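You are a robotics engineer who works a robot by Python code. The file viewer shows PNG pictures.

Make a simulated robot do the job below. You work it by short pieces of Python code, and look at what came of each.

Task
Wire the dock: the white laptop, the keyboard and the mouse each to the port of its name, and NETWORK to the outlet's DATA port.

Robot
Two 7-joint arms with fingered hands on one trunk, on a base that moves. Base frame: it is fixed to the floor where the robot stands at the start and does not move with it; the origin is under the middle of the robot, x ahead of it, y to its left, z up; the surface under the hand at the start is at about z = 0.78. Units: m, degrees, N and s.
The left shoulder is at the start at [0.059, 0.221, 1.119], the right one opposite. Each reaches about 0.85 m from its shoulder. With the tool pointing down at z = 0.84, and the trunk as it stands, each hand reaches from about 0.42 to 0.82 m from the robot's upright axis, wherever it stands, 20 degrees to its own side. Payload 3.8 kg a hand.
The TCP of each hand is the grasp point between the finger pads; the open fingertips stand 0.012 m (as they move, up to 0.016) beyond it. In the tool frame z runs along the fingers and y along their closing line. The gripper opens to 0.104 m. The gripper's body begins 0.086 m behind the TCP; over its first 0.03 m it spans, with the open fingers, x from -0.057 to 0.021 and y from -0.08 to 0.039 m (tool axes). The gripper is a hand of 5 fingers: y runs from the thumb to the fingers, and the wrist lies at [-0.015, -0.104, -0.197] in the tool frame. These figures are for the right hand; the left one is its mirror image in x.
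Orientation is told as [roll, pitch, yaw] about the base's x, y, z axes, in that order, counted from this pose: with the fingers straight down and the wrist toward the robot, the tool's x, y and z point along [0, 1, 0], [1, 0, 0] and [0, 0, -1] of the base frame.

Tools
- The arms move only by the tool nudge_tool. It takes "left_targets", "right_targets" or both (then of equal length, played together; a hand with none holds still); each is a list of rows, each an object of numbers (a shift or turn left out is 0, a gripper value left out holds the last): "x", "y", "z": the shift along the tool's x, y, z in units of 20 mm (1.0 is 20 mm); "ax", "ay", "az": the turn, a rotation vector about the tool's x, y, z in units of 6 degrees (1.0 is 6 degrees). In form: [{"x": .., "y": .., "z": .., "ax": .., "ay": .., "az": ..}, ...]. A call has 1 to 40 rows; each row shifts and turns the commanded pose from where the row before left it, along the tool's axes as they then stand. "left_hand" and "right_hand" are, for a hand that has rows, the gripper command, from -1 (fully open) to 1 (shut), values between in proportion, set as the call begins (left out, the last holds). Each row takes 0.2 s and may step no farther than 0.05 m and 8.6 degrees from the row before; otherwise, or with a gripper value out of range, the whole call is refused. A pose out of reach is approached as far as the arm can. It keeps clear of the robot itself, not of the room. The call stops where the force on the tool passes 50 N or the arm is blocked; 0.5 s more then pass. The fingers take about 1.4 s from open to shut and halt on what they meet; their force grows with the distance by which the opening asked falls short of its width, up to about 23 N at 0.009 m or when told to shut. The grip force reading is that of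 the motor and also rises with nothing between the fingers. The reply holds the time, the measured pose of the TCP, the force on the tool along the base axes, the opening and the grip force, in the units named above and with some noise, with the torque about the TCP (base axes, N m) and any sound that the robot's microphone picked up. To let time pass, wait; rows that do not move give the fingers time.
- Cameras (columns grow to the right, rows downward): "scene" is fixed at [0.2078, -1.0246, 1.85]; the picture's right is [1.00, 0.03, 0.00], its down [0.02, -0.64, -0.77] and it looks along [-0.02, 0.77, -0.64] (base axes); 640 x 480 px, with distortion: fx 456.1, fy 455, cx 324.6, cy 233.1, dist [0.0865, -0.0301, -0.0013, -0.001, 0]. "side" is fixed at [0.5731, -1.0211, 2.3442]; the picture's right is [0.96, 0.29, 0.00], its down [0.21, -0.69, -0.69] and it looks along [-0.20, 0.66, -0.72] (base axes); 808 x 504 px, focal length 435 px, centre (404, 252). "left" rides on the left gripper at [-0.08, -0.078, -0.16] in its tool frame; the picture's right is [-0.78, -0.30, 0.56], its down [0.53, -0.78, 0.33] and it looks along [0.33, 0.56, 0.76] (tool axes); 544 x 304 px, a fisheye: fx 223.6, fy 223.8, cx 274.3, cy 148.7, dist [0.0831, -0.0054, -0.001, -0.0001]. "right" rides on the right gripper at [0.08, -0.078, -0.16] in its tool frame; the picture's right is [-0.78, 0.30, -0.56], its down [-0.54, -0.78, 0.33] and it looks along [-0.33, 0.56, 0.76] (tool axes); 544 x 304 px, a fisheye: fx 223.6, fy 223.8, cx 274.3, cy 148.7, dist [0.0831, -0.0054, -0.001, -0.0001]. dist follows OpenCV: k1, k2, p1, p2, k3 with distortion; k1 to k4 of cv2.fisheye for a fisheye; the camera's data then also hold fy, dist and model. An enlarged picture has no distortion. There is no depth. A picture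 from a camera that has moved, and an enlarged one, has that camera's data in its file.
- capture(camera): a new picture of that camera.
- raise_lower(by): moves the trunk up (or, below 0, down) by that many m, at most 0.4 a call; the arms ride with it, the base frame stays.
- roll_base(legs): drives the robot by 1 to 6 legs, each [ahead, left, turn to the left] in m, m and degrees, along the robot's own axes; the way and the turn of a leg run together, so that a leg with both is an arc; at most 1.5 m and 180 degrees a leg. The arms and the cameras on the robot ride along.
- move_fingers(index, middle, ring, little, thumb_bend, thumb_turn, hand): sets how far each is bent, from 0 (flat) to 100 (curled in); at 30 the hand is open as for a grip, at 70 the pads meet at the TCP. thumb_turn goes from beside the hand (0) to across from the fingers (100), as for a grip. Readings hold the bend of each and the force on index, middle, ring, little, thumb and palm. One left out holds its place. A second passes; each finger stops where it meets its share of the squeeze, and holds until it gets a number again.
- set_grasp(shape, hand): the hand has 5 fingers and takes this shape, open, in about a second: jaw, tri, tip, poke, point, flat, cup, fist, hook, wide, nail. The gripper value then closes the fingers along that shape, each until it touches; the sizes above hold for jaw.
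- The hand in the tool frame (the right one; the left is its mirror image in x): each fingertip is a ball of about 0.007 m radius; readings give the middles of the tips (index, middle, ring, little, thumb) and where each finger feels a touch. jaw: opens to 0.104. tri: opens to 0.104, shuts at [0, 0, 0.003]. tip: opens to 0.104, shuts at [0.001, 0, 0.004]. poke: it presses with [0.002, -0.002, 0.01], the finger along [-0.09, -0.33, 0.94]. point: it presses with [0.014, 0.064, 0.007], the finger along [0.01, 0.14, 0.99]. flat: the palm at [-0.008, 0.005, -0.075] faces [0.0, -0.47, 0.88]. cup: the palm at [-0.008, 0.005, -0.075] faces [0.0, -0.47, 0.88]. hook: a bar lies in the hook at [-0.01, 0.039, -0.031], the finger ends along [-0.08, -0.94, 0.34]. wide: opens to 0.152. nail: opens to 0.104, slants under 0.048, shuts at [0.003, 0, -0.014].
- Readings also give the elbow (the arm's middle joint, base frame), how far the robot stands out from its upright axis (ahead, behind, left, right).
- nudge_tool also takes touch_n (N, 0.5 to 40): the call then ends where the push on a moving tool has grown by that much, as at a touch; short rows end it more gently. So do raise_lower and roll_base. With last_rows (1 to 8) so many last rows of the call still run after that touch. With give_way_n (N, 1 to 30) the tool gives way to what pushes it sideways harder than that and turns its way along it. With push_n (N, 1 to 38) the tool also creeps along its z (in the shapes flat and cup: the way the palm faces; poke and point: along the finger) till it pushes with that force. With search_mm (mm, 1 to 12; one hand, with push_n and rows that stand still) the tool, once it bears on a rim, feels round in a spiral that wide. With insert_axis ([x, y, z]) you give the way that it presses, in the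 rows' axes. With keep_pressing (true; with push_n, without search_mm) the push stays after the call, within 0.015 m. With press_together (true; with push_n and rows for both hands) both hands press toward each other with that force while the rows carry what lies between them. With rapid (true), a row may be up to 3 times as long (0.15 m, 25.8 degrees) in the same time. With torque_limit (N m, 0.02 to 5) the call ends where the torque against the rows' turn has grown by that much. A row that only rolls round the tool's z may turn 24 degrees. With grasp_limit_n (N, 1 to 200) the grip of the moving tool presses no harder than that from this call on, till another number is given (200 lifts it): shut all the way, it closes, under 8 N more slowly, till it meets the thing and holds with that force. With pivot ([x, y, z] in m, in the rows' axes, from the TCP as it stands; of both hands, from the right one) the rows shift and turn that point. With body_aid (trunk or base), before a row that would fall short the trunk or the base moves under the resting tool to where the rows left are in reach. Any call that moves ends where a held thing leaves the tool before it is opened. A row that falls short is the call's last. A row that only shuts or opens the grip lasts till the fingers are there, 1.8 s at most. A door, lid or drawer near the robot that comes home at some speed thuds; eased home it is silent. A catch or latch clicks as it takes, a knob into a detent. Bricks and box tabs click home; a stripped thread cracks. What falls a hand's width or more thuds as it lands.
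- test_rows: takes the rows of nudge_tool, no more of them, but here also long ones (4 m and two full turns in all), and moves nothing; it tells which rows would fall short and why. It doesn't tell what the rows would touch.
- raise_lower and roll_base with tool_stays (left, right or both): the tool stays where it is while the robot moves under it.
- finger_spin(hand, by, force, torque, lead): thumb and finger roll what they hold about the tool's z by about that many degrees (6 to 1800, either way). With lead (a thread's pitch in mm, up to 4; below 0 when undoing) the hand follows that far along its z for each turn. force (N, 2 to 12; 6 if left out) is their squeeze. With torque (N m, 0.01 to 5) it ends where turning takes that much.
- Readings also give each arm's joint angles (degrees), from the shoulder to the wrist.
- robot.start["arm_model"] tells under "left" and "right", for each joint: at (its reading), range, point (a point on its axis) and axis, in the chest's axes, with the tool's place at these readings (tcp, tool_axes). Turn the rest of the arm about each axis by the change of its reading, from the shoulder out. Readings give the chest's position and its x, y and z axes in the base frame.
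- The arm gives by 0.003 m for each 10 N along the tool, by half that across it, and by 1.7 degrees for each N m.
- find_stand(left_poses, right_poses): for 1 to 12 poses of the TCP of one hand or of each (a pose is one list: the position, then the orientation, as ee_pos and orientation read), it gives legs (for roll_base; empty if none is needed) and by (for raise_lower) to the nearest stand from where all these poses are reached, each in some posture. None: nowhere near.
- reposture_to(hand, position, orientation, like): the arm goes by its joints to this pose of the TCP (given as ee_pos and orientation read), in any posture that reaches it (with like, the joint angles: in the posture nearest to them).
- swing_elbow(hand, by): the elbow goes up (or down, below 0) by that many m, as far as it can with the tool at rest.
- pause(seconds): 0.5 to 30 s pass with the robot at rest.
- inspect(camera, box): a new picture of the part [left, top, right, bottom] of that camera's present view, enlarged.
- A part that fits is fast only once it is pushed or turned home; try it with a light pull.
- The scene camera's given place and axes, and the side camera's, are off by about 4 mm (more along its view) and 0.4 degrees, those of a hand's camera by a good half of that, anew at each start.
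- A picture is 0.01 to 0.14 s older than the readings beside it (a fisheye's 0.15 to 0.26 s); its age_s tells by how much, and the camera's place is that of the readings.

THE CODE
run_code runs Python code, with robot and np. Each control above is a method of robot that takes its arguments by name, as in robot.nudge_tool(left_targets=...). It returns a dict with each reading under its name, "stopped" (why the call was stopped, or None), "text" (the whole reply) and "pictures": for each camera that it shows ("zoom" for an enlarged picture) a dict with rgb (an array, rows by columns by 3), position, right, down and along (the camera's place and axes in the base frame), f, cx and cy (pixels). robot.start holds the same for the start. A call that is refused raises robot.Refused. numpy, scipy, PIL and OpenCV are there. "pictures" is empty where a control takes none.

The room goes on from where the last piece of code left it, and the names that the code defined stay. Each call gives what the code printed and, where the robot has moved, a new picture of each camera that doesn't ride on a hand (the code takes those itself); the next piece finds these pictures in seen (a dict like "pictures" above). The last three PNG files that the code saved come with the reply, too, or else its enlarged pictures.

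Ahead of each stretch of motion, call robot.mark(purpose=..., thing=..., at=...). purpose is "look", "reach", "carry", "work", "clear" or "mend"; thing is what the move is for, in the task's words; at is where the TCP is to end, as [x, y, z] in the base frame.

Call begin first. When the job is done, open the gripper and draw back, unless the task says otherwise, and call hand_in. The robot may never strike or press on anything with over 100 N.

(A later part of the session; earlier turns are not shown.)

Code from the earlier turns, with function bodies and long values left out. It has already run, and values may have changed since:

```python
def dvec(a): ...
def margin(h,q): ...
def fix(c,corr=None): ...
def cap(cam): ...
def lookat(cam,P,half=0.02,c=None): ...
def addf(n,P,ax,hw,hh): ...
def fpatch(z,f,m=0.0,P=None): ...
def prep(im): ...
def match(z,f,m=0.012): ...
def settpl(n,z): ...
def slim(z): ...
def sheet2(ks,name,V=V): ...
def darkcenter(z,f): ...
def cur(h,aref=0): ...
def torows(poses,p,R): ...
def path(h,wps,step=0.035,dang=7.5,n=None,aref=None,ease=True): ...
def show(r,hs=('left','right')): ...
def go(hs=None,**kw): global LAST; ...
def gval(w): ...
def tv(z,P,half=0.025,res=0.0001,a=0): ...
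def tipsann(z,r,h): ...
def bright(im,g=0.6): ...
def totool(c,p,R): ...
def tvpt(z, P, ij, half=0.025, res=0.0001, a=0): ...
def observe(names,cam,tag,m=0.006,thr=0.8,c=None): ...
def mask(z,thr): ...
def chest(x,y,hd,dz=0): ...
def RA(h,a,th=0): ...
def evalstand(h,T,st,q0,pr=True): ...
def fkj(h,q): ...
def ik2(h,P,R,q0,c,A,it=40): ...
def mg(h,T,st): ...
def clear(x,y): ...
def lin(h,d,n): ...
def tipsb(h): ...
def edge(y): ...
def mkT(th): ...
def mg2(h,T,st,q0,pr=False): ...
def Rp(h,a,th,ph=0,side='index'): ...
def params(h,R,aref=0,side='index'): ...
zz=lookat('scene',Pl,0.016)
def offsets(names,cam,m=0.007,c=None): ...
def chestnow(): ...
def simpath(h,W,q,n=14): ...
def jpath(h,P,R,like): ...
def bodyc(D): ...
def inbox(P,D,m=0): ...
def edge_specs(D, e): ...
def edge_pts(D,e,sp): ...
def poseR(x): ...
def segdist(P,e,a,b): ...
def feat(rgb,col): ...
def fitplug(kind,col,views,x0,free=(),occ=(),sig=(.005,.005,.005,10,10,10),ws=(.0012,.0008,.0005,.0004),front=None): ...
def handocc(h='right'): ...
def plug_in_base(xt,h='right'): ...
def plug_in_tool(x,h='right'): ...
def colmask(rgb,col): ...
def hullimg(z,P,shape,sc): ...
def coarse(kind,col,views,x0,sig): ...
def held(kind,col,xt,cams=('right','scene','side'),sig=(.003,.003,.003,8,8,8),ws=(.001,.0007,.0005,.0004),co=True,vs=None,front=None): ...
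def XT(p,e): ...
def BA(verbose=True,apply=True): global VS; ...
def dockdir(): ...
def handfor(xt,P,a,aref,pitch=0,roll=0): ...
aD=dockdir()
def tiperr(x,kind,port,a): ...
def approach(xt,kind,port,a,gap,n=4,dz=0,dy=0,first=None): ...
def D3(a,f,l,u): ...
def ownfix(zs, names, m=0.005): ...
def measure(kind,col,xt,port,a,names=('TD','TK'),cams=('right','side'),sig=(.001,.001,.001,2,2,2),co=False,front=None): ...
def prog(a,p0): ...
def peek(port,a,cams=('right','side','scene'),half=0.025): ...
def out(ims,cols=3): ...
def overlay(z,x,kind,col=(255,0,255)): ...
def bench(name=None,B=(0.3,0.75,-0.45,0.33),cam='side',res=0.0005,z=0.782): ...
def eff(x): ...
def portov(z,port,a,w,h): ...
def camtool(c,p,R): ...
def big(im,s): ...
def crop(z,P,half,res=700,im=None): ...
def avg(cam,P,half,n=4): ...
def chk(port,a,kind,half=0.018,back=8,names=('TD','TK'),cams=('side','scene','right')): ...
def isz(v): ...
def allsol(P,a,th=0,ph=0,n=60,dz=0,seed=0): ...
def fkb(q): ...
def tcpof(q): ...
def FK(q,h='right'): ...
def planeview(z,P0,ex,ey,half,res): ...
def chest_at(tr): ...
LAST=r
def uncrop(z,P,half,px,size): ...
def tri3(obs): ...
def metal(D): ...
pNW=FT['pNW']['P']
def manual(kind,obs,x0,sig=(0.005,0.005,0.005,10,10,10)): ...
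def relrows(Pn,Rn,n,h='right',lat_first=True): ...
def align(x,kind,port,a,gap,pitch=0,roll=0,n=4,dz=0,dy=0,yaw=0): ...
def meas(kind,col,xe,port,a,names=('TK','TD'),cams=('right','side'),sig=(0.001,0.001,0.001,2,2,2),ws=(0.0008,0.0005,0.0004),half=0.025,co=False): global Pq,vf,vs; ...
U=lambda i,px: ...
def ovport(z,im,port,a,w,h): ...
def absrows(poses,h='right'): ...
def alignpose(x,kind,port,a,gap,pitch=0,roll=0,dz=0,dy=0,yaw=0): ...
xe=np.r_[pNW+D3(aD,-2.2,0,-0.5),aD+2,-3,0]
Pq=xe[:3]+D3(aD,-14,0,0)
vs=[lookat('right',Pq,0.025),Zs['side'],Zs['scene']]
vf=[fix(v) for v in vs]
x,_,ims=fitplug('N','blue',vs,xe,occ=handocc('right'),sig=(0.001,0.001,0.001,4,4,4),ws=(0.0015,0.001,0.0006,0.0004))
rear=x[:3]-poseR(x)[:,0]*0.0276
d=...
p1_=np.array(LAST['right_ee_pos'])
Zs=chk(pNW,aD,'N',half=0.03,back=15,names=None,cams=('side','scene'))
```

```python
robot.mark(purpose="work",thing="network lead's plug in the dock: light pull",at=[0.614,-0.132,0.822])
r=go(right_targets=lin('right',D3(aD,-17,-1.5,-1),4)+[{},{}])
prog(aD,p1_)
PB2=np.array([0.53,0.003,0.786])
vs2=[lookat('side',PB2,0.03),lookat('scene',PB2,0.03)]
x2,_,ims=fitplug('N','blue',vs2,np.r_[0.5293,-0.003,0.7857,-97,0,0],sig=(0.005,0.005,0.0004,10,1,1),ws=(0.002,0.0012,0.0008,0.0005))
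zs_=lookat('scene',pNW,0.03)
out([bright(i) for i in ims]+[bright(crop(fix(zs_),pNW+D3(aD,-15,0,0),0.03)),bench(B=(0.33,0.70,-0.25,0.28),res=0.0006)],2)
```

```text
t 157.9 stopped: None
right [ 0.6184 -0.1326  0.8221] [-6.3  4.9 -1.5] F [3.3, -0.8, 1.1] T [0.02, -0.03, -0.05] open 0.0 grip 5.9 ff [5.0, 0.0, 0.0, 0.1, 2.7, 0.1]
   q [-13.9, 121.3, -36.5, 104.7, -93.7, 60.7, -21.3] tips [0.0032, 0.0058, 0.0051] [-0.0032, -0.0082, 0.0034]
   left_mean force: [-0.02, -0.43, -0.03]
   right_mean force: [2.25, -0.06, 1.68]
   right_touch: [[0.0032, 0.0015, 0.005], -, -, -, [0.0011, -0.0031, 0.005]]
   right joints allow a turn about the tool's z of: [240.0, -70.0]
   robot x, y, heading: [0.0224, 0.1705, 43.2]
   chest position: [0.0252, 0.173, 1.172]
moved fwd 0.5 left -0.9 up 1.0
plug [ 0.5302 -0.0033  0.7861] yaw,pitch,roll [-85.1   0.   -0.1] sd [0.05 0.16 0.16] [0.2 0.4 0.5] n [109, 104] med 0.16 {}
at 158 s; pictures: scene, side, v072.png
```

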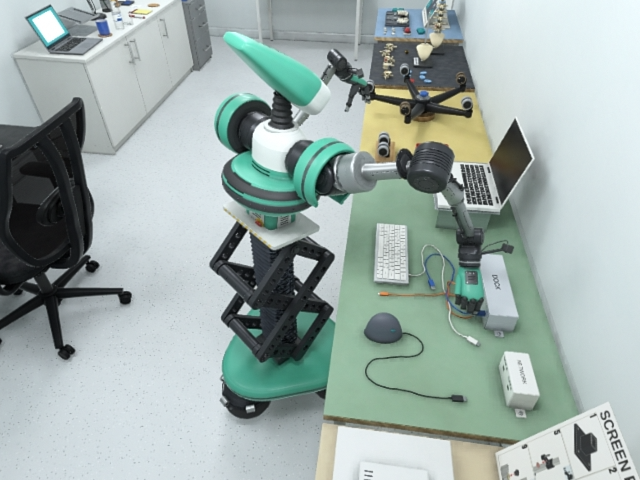

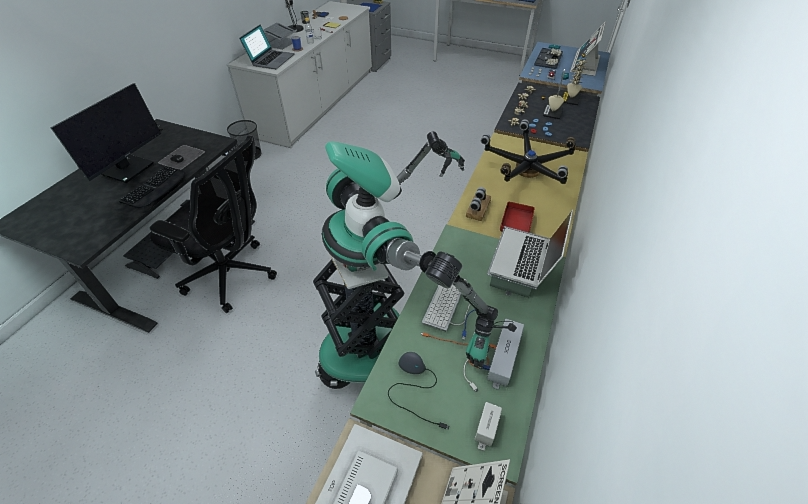

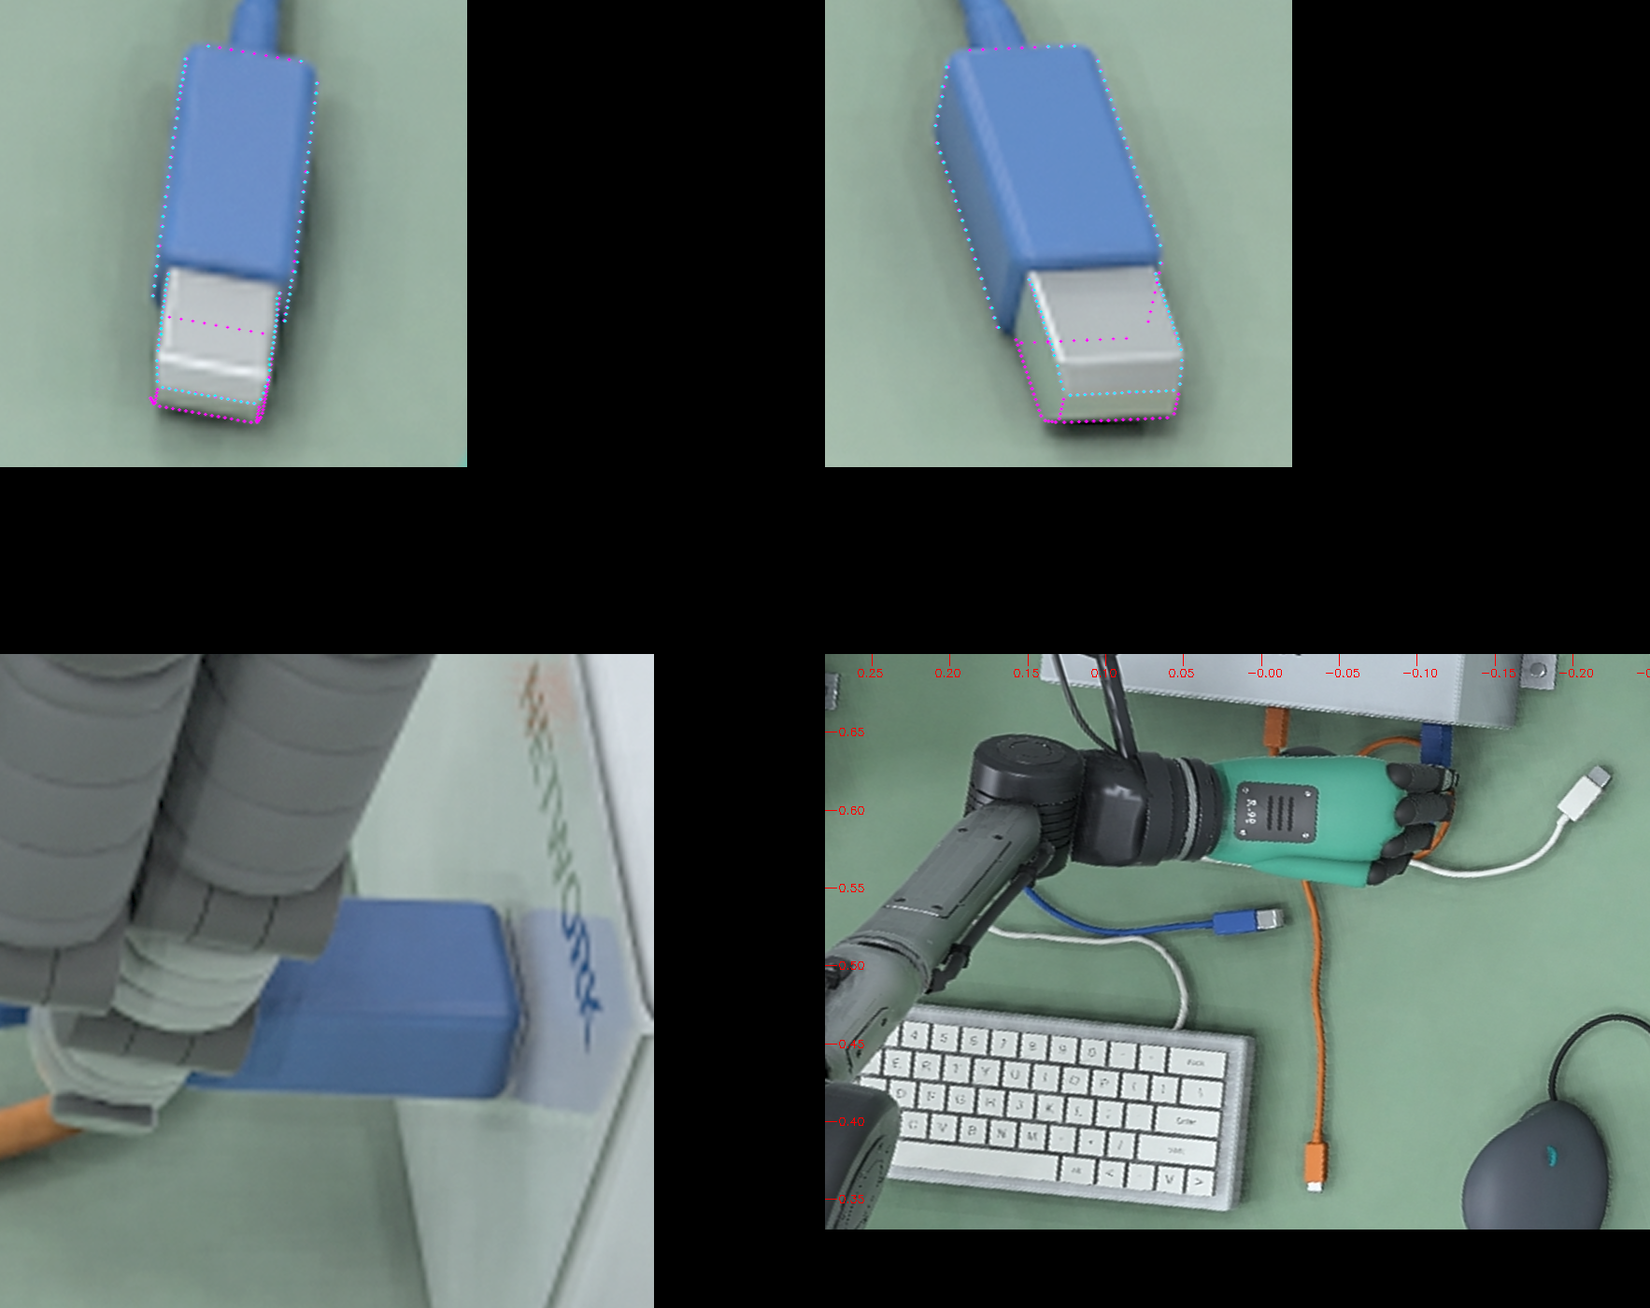

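```python
c0=cur('right',355)
robot.mark(purpose="clear",thing="network lead's plug in the dock",at=[0.606,-0.128,0.85])
r=go(right_targets=[{}]+path('right',[[0.608,-0.131,0.848,352,4,-1]],aref=355,n=2),right_hand=gval(0.026))
a2=x2[3]+360; G2=x2[:3]+D3(a2,-15,0,0)
robot.mark(purpose="reach",thing="network lead's other plug",at=[G2[0],G2[1],0.791])
W=[[0.575,-0.075,0.866,320,1,0],[0.537,-0.005,0.85,283,0,0],[G2[0],G2[1],0.815,a2,0,0]]
rows=path('right',W,aref=352); print(robot.test_rows(right_targets=rows)['text'][:80])
r=go(right_targets=rows)
z=lookat('right',G2,0.04); zs_=lookat('scene',G2,0.04)
out([bright(z['rgb']),bright(zs_['rgb'])],2); print(tipsb('right'))
```

```text
t 159.7 stopped: None
right [ 0.6069 -0.13    0.8474] [-8.   3.9 -1.2] F [0.5, -0.3, 0.3] T [-0.02, 0.02, 0.0] open 0.0256 grip 0.1 ff [0.0, 0.0, 0.1, 0.0, 0.1, 0.1]
   q [-8.9, 125.8, -40.0, 108.1, -89.0, 61.3, -23.3] tips [-0.0002, 0.0193, 0.0045] [0.0007, -0.0211, 0.0034]
   right joints allow a turn about the tool's z of: [240.0, -70.0]
   robot x, y, heading: [0.0223, 0.1705, 43.2]
   chest position: [0.0251, 0.1729, 1.172]
every row is in reach
right fingertips at the last pose, as now bent (base frame
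t 162.5 stopped: None
right [0.5302 0.0106 0.8145] [-85.2  -0.4  -0.1] F [0.0, -1.1, 1.1] T [0.02, 0.01, 0.01] open 0.0256 grip 0.0 ff [0.0, 0.0, 0.0, 0.0, 0.0, 0.1]
   q [-21.1, 110.9, -16.0, 97.4, -47.4, 75.6, 27.5] tips [-0.0002, 0.0193, 0.0045] [0.0007, -0.0211, 0.0034]
   right joints allow a turn about the tool's z of: [280.0, -160.0]
   robot x, y, heading: [0.0223, 0.1704, 43.2]
   chest position: [0.0248, 0.1729, 1.1723]
[[0.5109 0.0092 0.81  ]
 [0.5513 0.0117 0.8111]]
at 163 s; pictures: scene, side, v073.png
```

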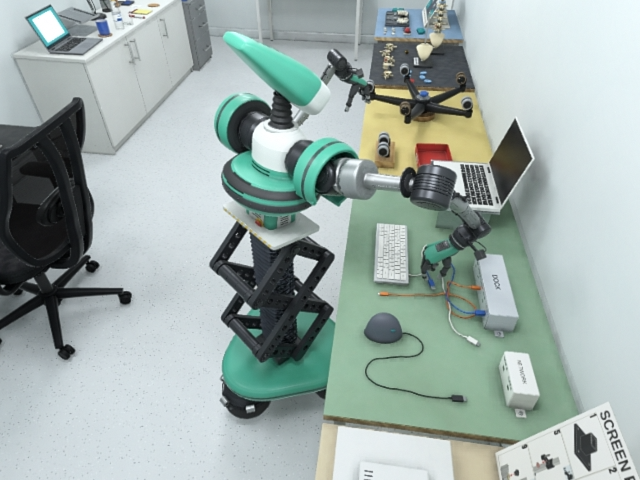

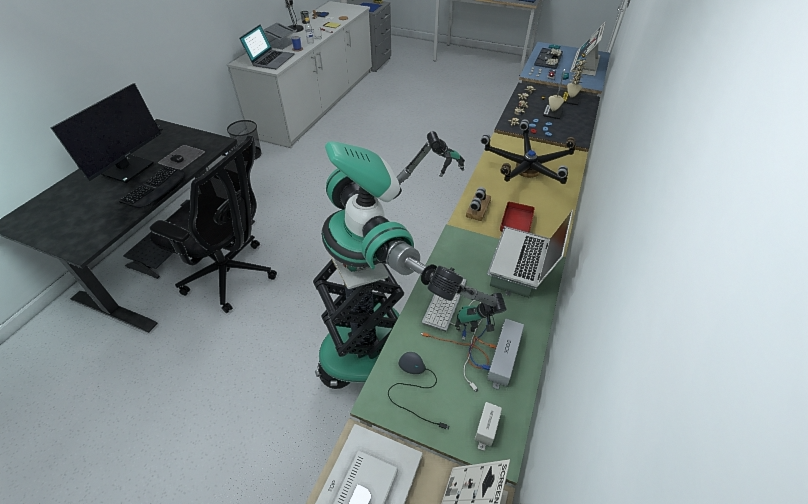

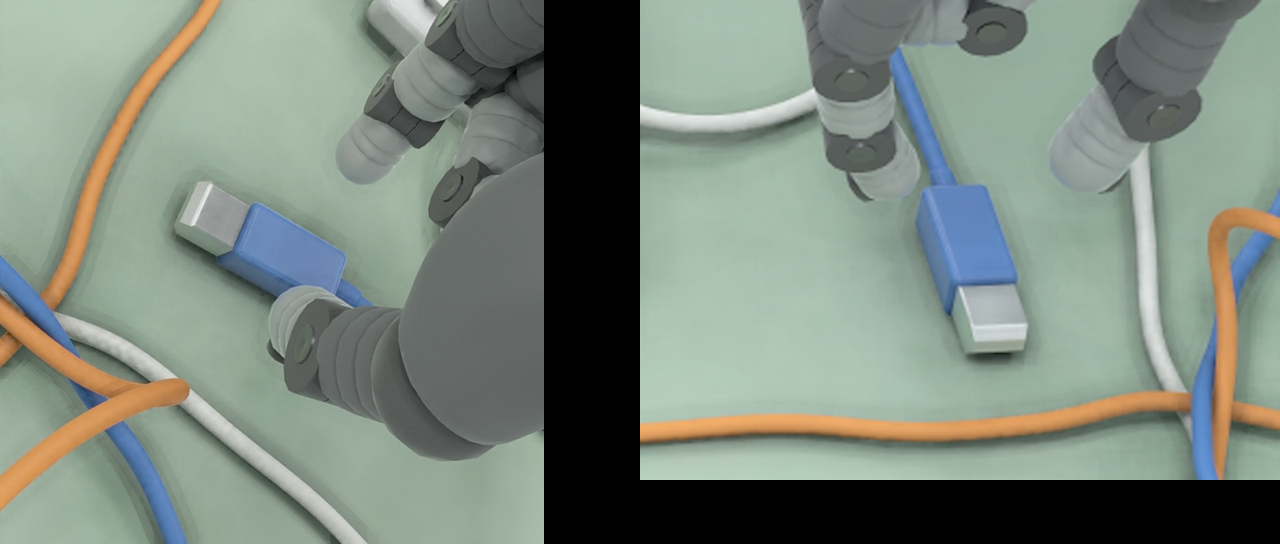

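```python
def pick_tip(dxy=(0,0),fast=0.017,slow=0.008,lim=5):
    rows=lin('right',[dxy[0],dxy[1],-fast],3)+lin('right',[0,0,-slow],7)
    r=go(right_targets=rows,touch_n=2)
    r=go(right_targets=[{}],right_hand=1,grasp_limit_n=lim)
    ff=LAST['right_finger forces']
    if min(ff[0],ff[4])<0.6*lim: r=go(right_targets=[{},{}]); ff=LAST['right_finger forces']
    return min(ff[0],ff[4])>0.5*lim
ok=pick_tip(dxy=(-0.0012,0.0005),fast=0.019,slow=0.007)
print(ok)
if ok:
    c0=cur('right',275)
    robot.mark(purpose="carry",thing="network lead's other plug, across the orange lead",at=[0.545,-0.228,0.792])
    W=[[c0[0],c0[1]-0.004,0.812,275,0,0],[0.525,-0.06,0.84,272,0,0],[0.532,-0.16,0.83,278,0,0],[0.545,-0.228,0.80,288,0,0]]
    r=go(right_targets=path('right',W,aref=275,step=0.025)+[{}])
    out([bench(B=(0.33,0.70,-0.42,0.28),res=0.0006)],1)
```

```text
t 165.0 stopped: stopped in row 9 (right hand): the force on the tool changed by as much as was asked; the commanded pose now lies on the row's line, as far along as the tool got
right [0.5266 0.0114 0.7935] [-84.9  -0.4  -0.2] F [0.0, -0.1, 0.2] T [-0.02, 0.02, -0.02] open 0.0256 grip 0.0 ff [0.9, 0.0, 0.1, 0.0, 0.0, 0.0]
   q [-28.6, 108.2, -9.8, 95.4, -49.6, 74.5, 27.9] tips [-0.0002, 0.0193, 0.0045] [0.0007, -0.0211, 0.0034]
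   right_touch: [[0.003, 0.0217, 0.013], -, -, -, -]
   right joints allow a turn about the tool's z of: [280.0, -160.0]
   robot x, y, heading: [0.0223, 0.1704, 43.2]
   chest position: [0.0249, 0.1729, 1.1723]
   stopped in row 9 (right hand): the force on the tool changed by as much as was asked; the commanded pose now lies on the row's line, as far along as the tool got
t 166.4 stopped: None
right [0.5266 0.0115 0.7935] [-84.9  -0.4  -0.2] F [-0.3, 0.3, 0.9] T [-0.03, -0.01, -0.01] open 0.0094 grip 4.9 ff [6.6, 0.0, 0.0, 0.0, 5.6, 0.1]
   q [-28.5, 108.2, -9.8, 95.4, -49.6, 74.5, 27.9] tips [0.0009, 0.0104, 0.0038] [0.0004, -0.0144, 0.0036]
   left_mean force: [-0.08, -0.08, 0.0]
   right_mean force: [-0.47, -0.08, 1.86]
   right_touch: [[0.0001, 0.0075, 0.0049], -, -, -, [0.0004, -0.0083, 0.0035]]
   right joints allow a turn about the tool's z of: [280.0, -160.0]
   robot x, y, heading: [0.0224, 0.1705, 43.2]
   chest position: [0.0248, 0.1729, 1.1723]
True
t 169.7 stopped: None
right [ 0.5455 -0.2286  0.8004] [-72.3   0.1  -0.1] F [0.8, 0.4, -1.1] T [-0.01, 0.0, -0.02] open 0.0091 grip 5.3 ff [5.6, 0.0, 0.1, 0.0, 5.5, 0.1]
   q [-4.7, 110.1, -55.4, 78.8, -50.0, 73.3, -14.3] tips [0.0009, 0.0104, 0.0038] [0.0004, -0.0144, 0.0036]
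   right_touch: [[0.0007, 0.0064, 0.0033], -, -, -, [-0.0004, -0.0091, 0.0025]]
   right joints allow a turn about the tool's z of: [230.0, -110.0]
   robot x, y, heading: [0.0223, 0.1705, 43.2]
   chest position: [0.025, 0.1728, 1.1723]
at 170 s; pictures: scene, side, v074.png
```

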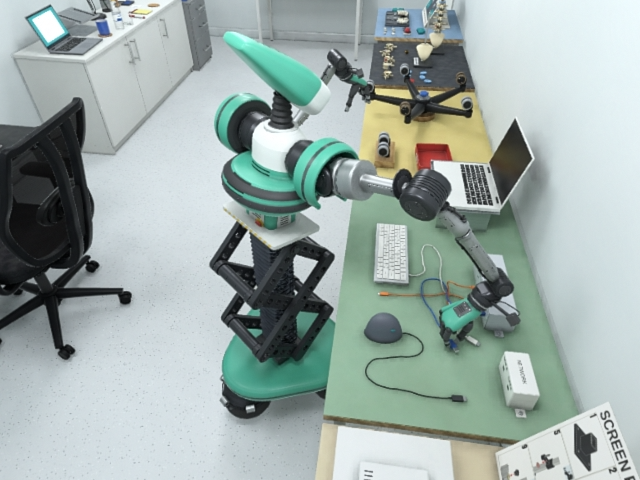

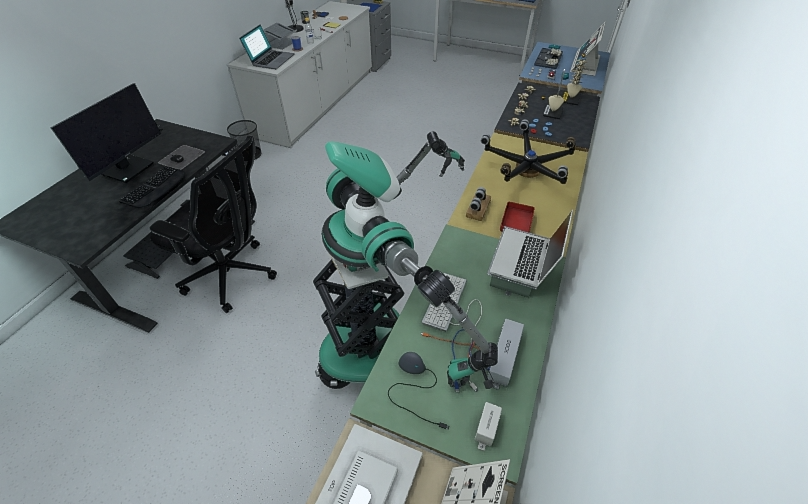

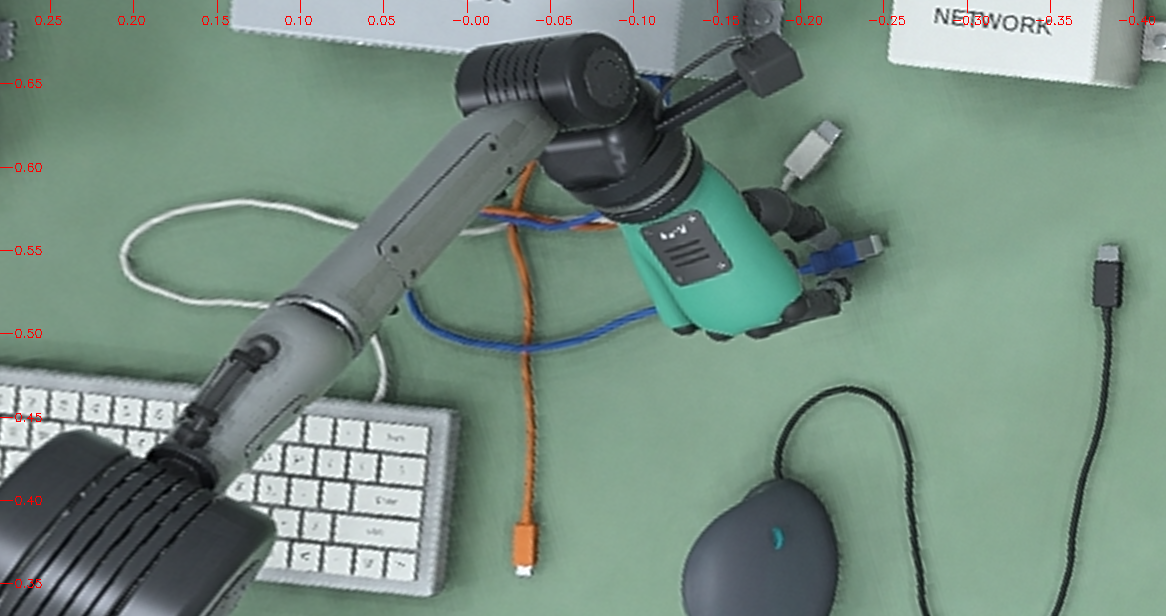

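```python
r=go(right_targets=lin('right',[0,0,-0.005],2)+lin('right',[0,0,-0.005],4),touch_n=1.5)
robot.mark(purpose="clear",thing="network lead's other plug",at=[0.54,-0.222,0.84])
r=go(right_targets=[{}]+lin('right',[-0.003,0.004,0.045],3),right_hand=gval(0.026))
PA0=np.array([0.372,-0.036,0.783])
vsA=[lookat('side',PA0,0.025),lookat('scene',PA0,0.025)]
xA,_,ims=fitplug('C','orange',vsA,np.r_[0.36,-0.0364,0.783,178,0,0],sig=(0.005,0.005,0.0005,10,1,1),ws=(0.003,0.002,0.001,0.0006,0.0004))
out([bright(i) for i in ims]+[bench(B=(0.33,0.70,-0.30,0.28),res=0.0006),bench(B=(0.33,0.70,-0.30,0.28),res=0.0006,cam='scene')],2)
```

```text
t 171.5 stopped: stopped in row 6 (right hand): the force on the tool changed by as much as was asked; the commanded pose now lies on the row's line, as far along as the tool got
right [ 0.5455 -0.2273  0.7919] [-72.3   0.1  -0.2] F [0.3, -0.8, 0.3] T [-0.06, 0.01, 0.0] open 0.0091 grip 5.2 ff [6.7, 0.0, 0.1, 0.0, 5.6, 0.0]
   q [-5.1, 108.7, -54.5, 77.9, -50.9, 73.4, -13.9] tips [0.0009, 0.0104, 0.0038] [0.0004, -0.0144, 0.0036]
   right_touch: [[0.0007, 0.0068, 0.0051], -, -, -, [0.0002, -0.0098, 0.0032]]
   right joints allow a turn about the tool's z of: [230.0, -110.0]
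   robot x, y, heading: [0.0223, 0.1704, 43.2]
   chest position: [0.0248, 0.1729, 1.1723]
   stopped in row 6 (right hand): the force on the tool changed by as much as was asked; the commanded pose now lies on the row's line, as far along as the tool got
t 173.7 stopped: None
right [ 0.5425 -0.2233  0.8368] [-72.2   0.3   0.1] F [0.3, -0.6, 0.3] T [-0.02, -0.01, -0.03] open 0.0238 grip 0.0 ff [0.1, 0.1, 0.0, 0.0, 0.1, 0.1]
   q [-2.0, 117.1, -58.4, 84.2, -46.8, 73.7, -15.2] tips [-0.0002, 0.0207, 0.0034] [0.0, -0.0209, 0.0024]
   right joints allow a turn about the tool's z of: [190.0, -120.0]
   robot x, y, heading: [0.0223, 0.1705, 43.2]
   chest position: [0.0249, 0.1728, 1.1723]
plug [ 0.3624 -0.0361  0.7832] yaw,pitch,roll [178.2   0.3   0.6] sd [0.09 0.21 0.26] [0.7 0.8 0.8] n [67, 68] med 0.13 {}
at 174 s; pictures: scene, side, v075.png
```

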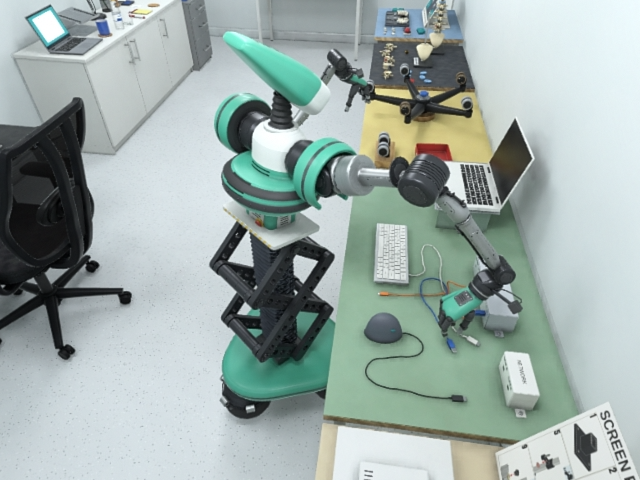

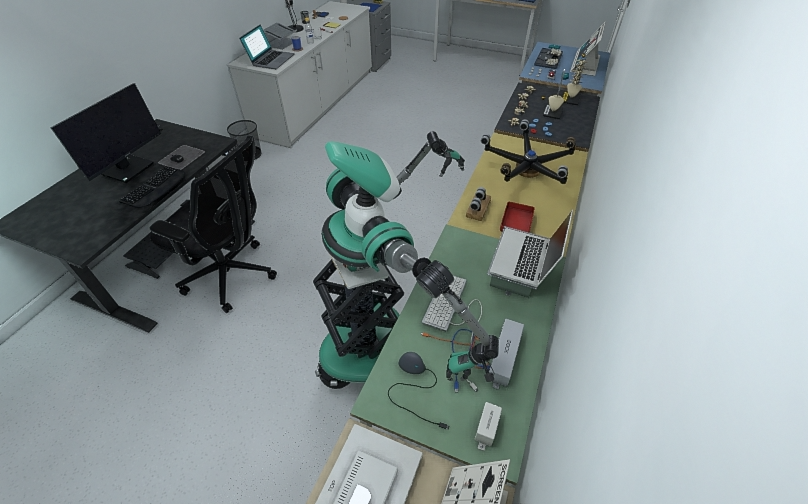

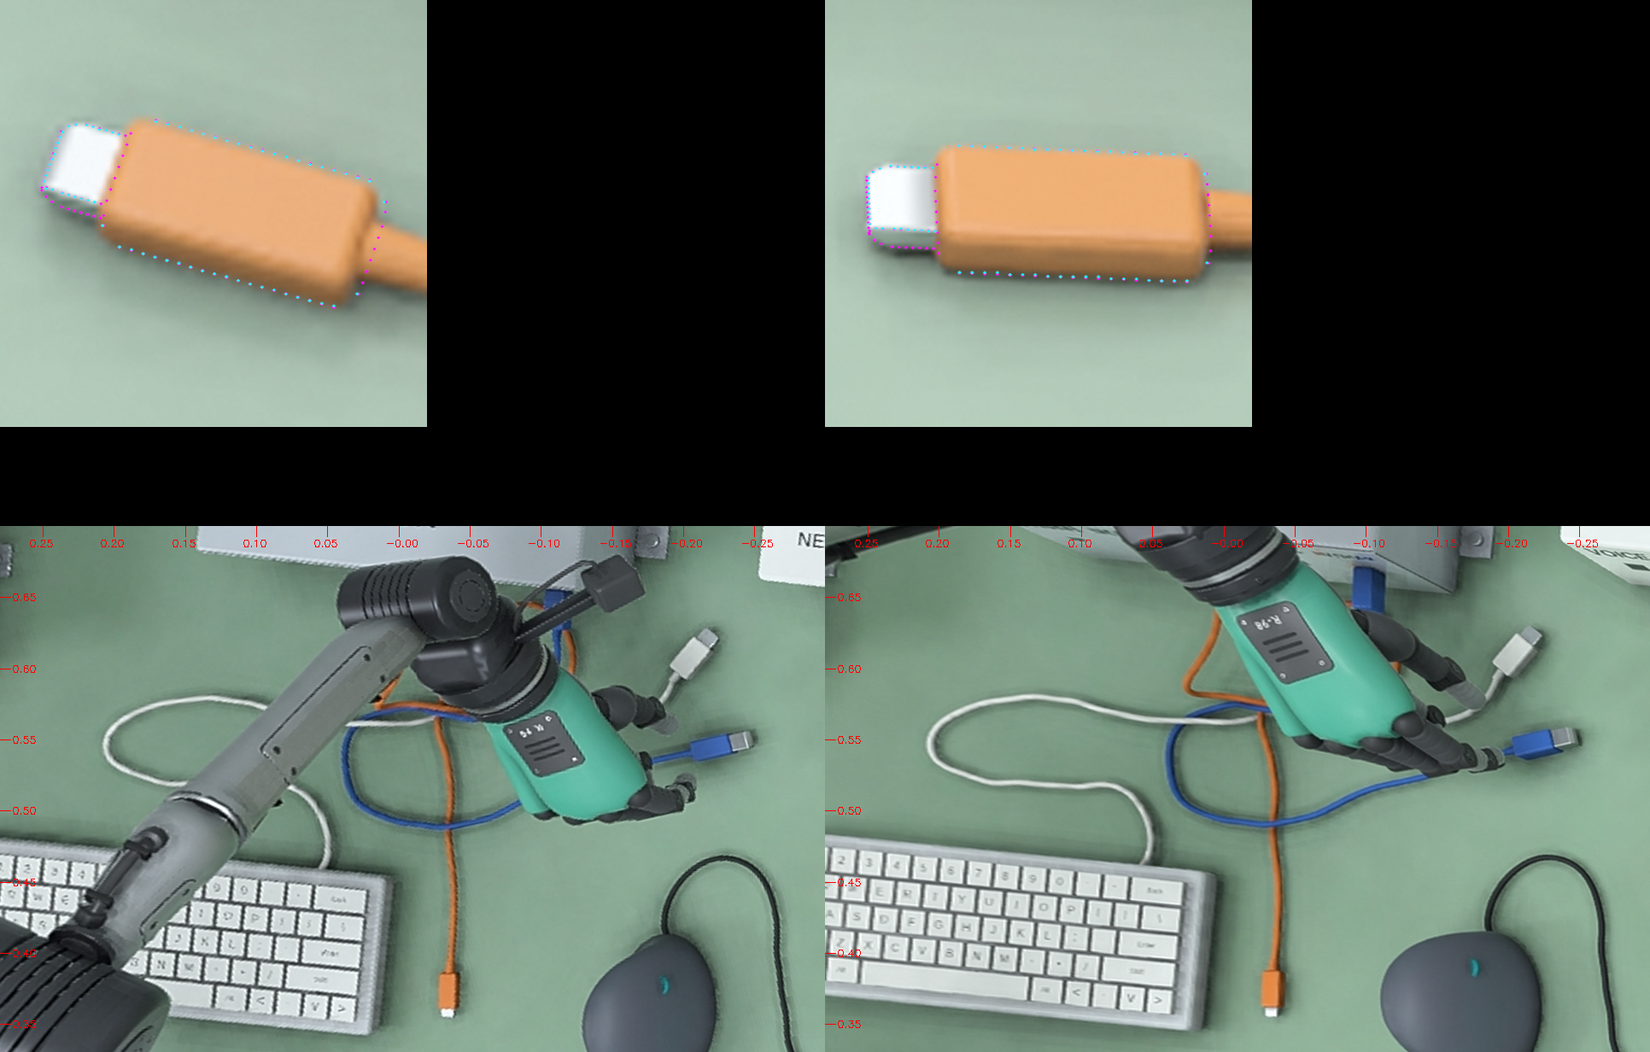

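```python
Pq=np.array([0.555,-0.01,0.785])
zz=[fix(lookat(c,Pq,0.05)) for c in ('scene','side','right')]
out([bright(crop(z,Pq,0.06)) for z in zz],3)
```

```text
Traceback (most recent call last):
  File "code128", line 2, in <module>
    zz=[fix(lookat(c,Pq,0.05)) for c in ('scene','side','right')]
        ~~~^^^^^^^^^^^^^^^^^^^
  File "code13", line 4, in fix
    x=(corr or CORR)[c['cam']]; R=camR(c); d=dict(c)
                     ~^^^^^^^
TypeError: 'NoneType' object is not subscriptable
at 174 s; pictures: 1147_zoom.png, 1149_zoom.png
```

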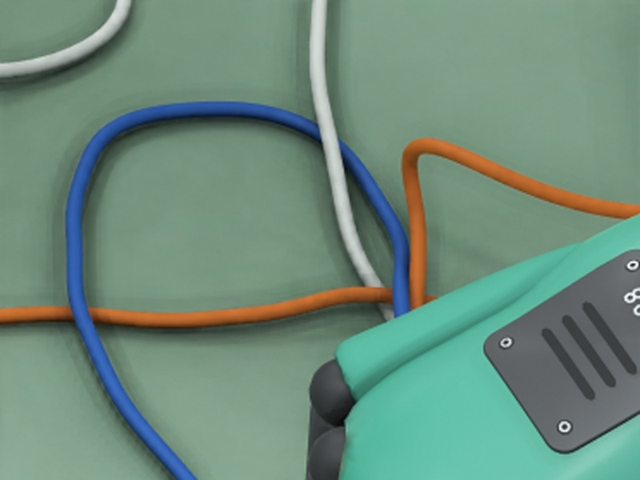

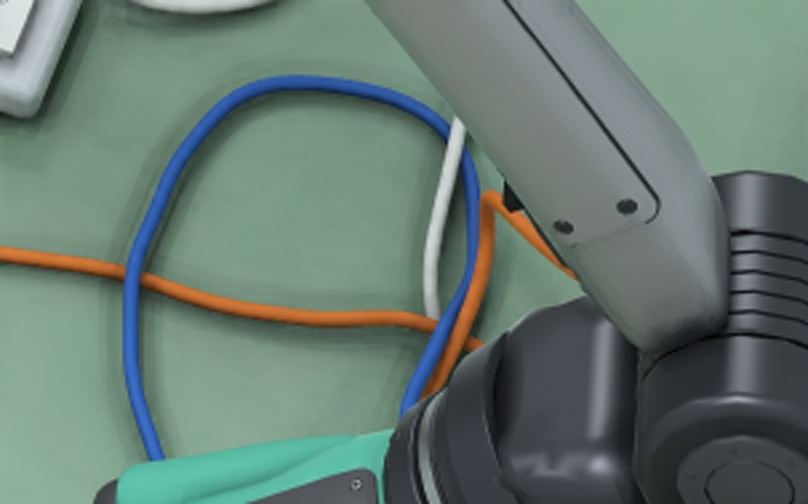

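```python
aA=xA[3]; GA=xA[:3]+D3(aA,-13,0,0)
TA=GA+D3(aA,-3,1.0,0)
print(GA,TA)
W=[[0.49,-0.14,0.875,245,0,0],[0.41,-0.06,0.865,198,0,0],[TA[0],TA[1],0.805,aA,0,-1.4],[TA[0],TA[1],0.773,aA,0,-1.4],[TA[0],TA[1],0.82,aA,0,0],[0.42,0.05,0.83,135,0,0],[0.50,0.12,0.82,95,0,0],[0.548,0.215,0.78,88,0,0],[0.6,0.22,0.89,86,8,0],[0.625,0.255,0.886,84.5,12,0]]
rows=path('right',W,aref=288,step=0.06,dang=12); print(len(rows))
print(robot.test_rows(right_targets=rows[:40])['text'][:500])
c0=cur('right',288); simpath('right',[list(c0)]+W,np.array(LAST['right_joint angles']))
Pq=np.array([0.55,0.2,0.782])
out([bench(B=(0.46,0.70,0.10,0.36),res=0.0003),bench(B=(0.46,0.70,0.10,0.36),res=0.0003,cam='scene')],2)
```

```text
[ 0.3754 -0.0365  0.7832] [ 0.3783 -0.0376  0.7832]
24
right hand would fall short: row 14, 15, 16, 17, 18, 19, 20, 21, 22 (row 14: joint 4 at its end (1 is at the shoulder); short by 0.019 m and 8.0 degrees; another posture of the arm reaches the last pose; with body_aid the robot looks for a place from which the rows are in reach)
right fingertips at the last pose, as now bent (base frame): [[0.645, 0.253, 0.883], [0.619, 0.236, 0.933], [0.614, 0.219, 0.937], [0.612, 0.207, 0.94], [0.604, 0.257, 0.884]]
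[  0.49   -0.14    0.875 245.      0.      0.   ] [ 21. 125. -72.  99. -30.  75.  20.] 0.0 [ 0.36 -0.17  1.31]
[  0.41   -0.06    0.865 198.      0.      0.   ] [ 34. 138. -91. 126. -11.  46.  43.] 0.0 [ 0.29 -0.18  1.34]
[  0.378  -0.038   0.805 178.185   0.     -1.4  ] [  37.  131. -105.  131.   11.   27.   28.] 0.0 [ 0.3  -0.2   1.31]
[  0.378  -0.038   0.773 178.185   0.     -1.4  ] [  28.  123. -102.  127.   30.   27.   10.] 0.0 [ 0.34 -0.19  1.29]
[  0.378  -0.038   0.82  178.185   0.      0.   ] [ 16. 133. -93. 134.  36.  32.   9.] 0.0 [ 0.34 -0.15  1.34]
[  0.42   0.05   0.83 135.     0.     0.  ] [  84.  144. -124.  144.   42.  -25.   21.] 0.096 [ 0.17 -0.25  1.2 ]
[ 0.5   0.12  0.82 95.    0.    0.  ] [  87.  102. -118.  144.   19.  -69.  101.] 0.0 [ 0.38 -0.2   1.16]
[ 0.548  0.215  0.78  88.     0.     0.   ] [ 67.  74. -94. 124.  26. -79. 111.] 0.0 [ 0.46 -0.1   1.11]
[ 0.6   0.22  0.89 86.    8.    0.  ] [ 68.  84. -75. 126.  41. -76. 101.] 0.0 [ 0.44 -0.13  1.15]
[ 0.625  0.255  0.886 84.5   12.     0.   ] [ 64.  78. -71. 119.  39. -74. 102.] 0.0 [ 0.45 -0.11  1.13]
at 174 s; pictures: scene, side, v076.png
```

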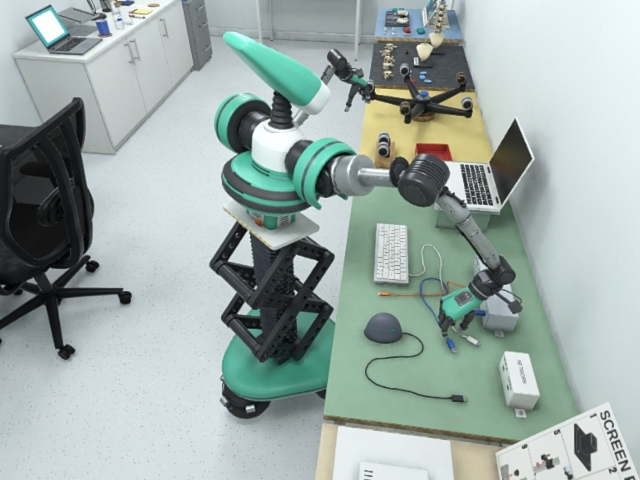

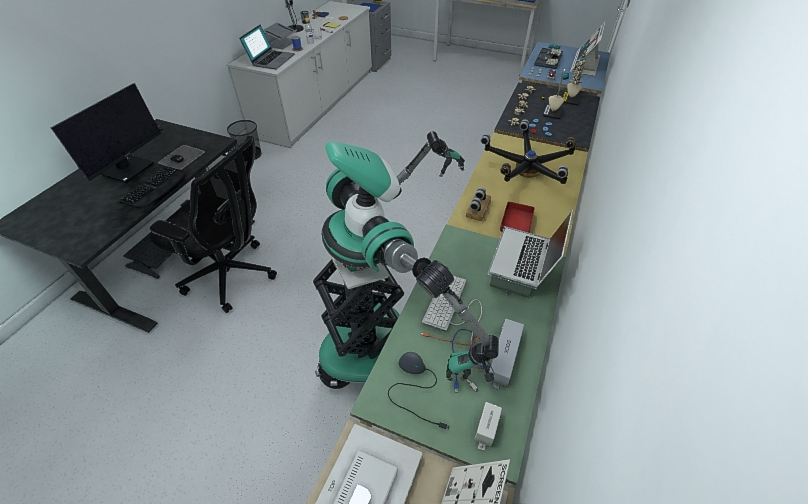

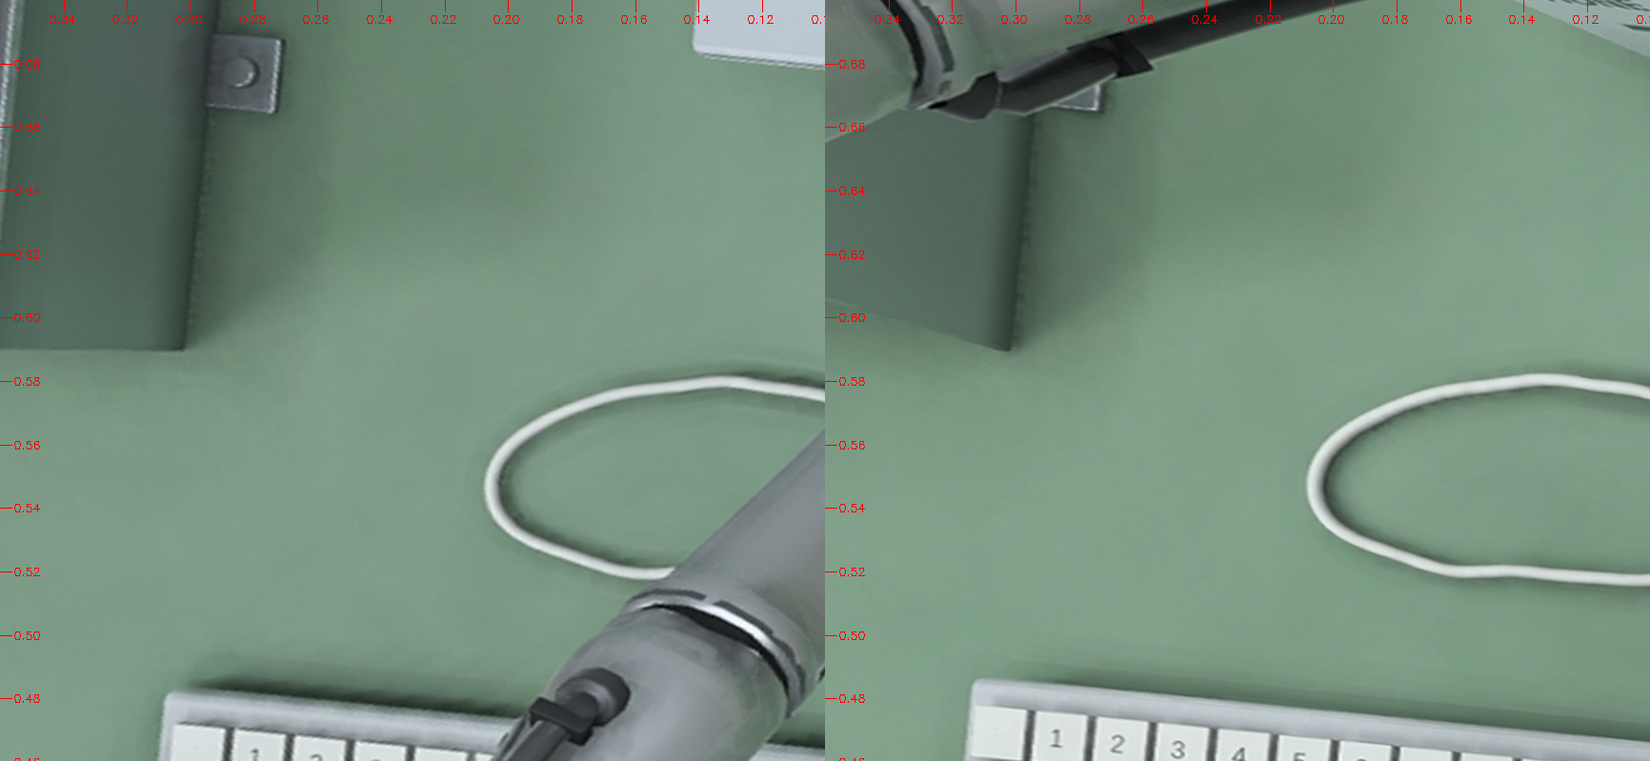

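```python
W0=[[0.49,-0.14,0.875,245,0,0],[0.41,-0.06,0.865,198,0,0],[TA[0],TA[1],0.805,aA,0,-1.4],[TA[0],TA[1],0.773,aA,0,-1.4]]
for W1 in ([[TA[0],TA[1],0.81,aA,0,0],[0.425,0.035,0.822,178,0,0],[0.49,0.095,0.82,160,0,0],[0.535,0.165,0.81,120,0,0],[0.548,0.215,0.785,88,0,0]],
           [[TA[0],TA[1],0.81,aA,0,0],[0.43,0.025,0.822,172,0,0],[0.50,0.085,0.82,140,0,0],[0.54,0.165,0.81,102,0,0],[0.548,0.215,0.785,88,0,0]]):
    W=W0+W1+[[0.548,0.215,0.773,88,0,0],[0.6,0.22,0.89,86,8,0],[0.625,0.255,0.886,84.5,12,0]]
    rows=path('right',W,aref=288,step=0.045,dang=9); print(len(rows))
    print(robot.test_rows(right_targets=rows[:40])['text'][:300])
    simpath('right',[list(c0)]+W,np.array(LAST['right_joint angles']))
```

```text
32
every row is in reach
right fingertips at the last pose, as now bent (base frame): [[0.644, 0.253, 0.883], [0.619, 0.237, 0.933], [0.614, 0.219, 0.937], [0.612, 0.207, 0.94], [0.604, 0.257, 0.884]]
[  0.49   -0.14    0.875 245.      0.      0.   ] [ 21. 125. -72.  99. -30.  75.  20.] 0.0 [ 0.36 -0.17  1.31]
[  0.41   -0.06    0.865 198.      0.      0.   ] [ 34. 138. -91. 126. -11.  46.  43.] 0.0 [ 0.29 -0.18  1.34]
[  0.378  -0.038   0.805 178.185   0.     -1.4  ] [  37.  131. -105.  131.   11.   27.   28.] 0.0 [ 0.3  -0.2   1.31]
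[  0.378  -0.038   0.773 178.185   0.     -1.4  ] [  28.  123. -102.  127.   30.   27.   10.] 0.0 [ 0.34 -0.19  1.29]
[  0.378  -0.038   0.81  178.185   0.      0.   ] [ 16. 131. -93. 133.  37.  31.   7.] 0.0 [ 0.35 -0.16  1.33]
[  0.425   0.035   0.822 178.      0.      0.   ] [ 14. 129. -75. 135.  35.  21.  23.] 0.0 [ 0.36 -0.15  1.33]
[  0.49    0.095   0.82  160.      0.      0.   ] [ 23. 120. -67. 132.  42.   2.  37.] 0.0 [ 0.37 -0.17  1.29]
[  0.535   0.165   0.81  120.      0.      0.   ] [ 56.  98. -86. 134.  24. -47.  81.] 0.0 [ 0.4  -0.18  1.18]
[ 0.548  0.215  0.785 88.     0.     0.   ] [ 52.  74. -77. 124.  25. -81. 107.] 0.0 [ 0.45 -0.1   1.1 ]
[ 0.548  0.215  0.773 88.     0.     0.   ] [ 48.  73. -74. 123.  23. -80. 107.] 0.0 [ 0.45 -0.1   1.09]
[ 0.6   0.22  0.89 86.    8.    0.  ] [ 55.  84. -63. 126.  40. -77. 100.] 0.0 [ 0.44 -0.13  1.14]
[ 0.625  0.255  0.886 84.5   12.     0.   ] [ 56.  77. -62. 119.  38. -75. 101.] 0.0 [ 0.45 -0.11  1.12]
31
every row is in reach
right fingertips at the last pose, as now bent (base frame): [[0.645, 0.253, 0.883], [0.619, 0.236, 0.933], [0.614, 0.219, 0.937], [0.612, 0.207, 0.94], [0.604, 0.257, 0.884]]
[  0.49   -0.14    0.875 245.      0.      0.   ] [ 21. 125. -72.  99. -30.  75.  20.] 0.0 [ 0.36 -0.17  1.31]
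[  0.41   -0.06    0.865 198.      0.      0.   ] [ 34. 138. -91. 126. -11.  46.  43.] 0.0 [ 0.29 -0.18  1.34]
[  0.378  -0.038   0.805 178.185   0.     -1.4  ] [  37.  131. -105.  131.   11.   27.   28.] 0.0 [ 0.3  -0.2   1.31]
[  0.378  -0.038   0.773 178.185   0.     -1.4  ] [  28.  123. -102.  127.   30.   27.   10.] 0.0 [ 0.34 -0.19  1.29]
[  0.378  -0.038   0.81  178.185   0.      0.   ] [ 16. 131. -93. 133.  37.  31.   7.] 0.0 [ 0.35 -0.16  1.33]
[  0.43    0.025   0.822 172.      0.      0.   ] [ 17. 130. -79. 135.  41.  20.  21.] 0.0 [ 0.35 -0.16  1.33]
[  0.5     0.085   0.82  140.      0.      0.   ] [  68.  119. -103.  137.   41.  -20.   40.] 0.0 [ 0.31 -0.23  1.22]
[  0.54    0.165   0.81  102.      0.      0.   ] [ 71.  92. -98. 134.  24. -64.  97.] 0.0 [ 0.42 -0.16  1.16]
[ 0.548  0.215  0.785 88.     0.     0.   ] [ 59.  74. -85. 124.  26. -80. 109.] 0.0 [ 0.45 -0.1   1.1 ]
[ 0.548  0.215  0.773 88.     0.     0.   ] [ 52.  73. -78. 123.  24. -80. 108.] 0.0 [ 0.45 -0.1   1.09]
[ 0.6   0.22  0.89 86.    8.    0.  ] [ 58.  84. -66. 126.  40. -76. 100.] 0.0 [ 0.44 -0.13  1.14]
[ 0.625  0.255  0.886 84.5   12.     0.   ] [ 58.  77. -64. 119.  38. -75. 101.] 0.0 [ 0.45 -0.11  1.12]
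at 174 s; pictures: scene, side
```

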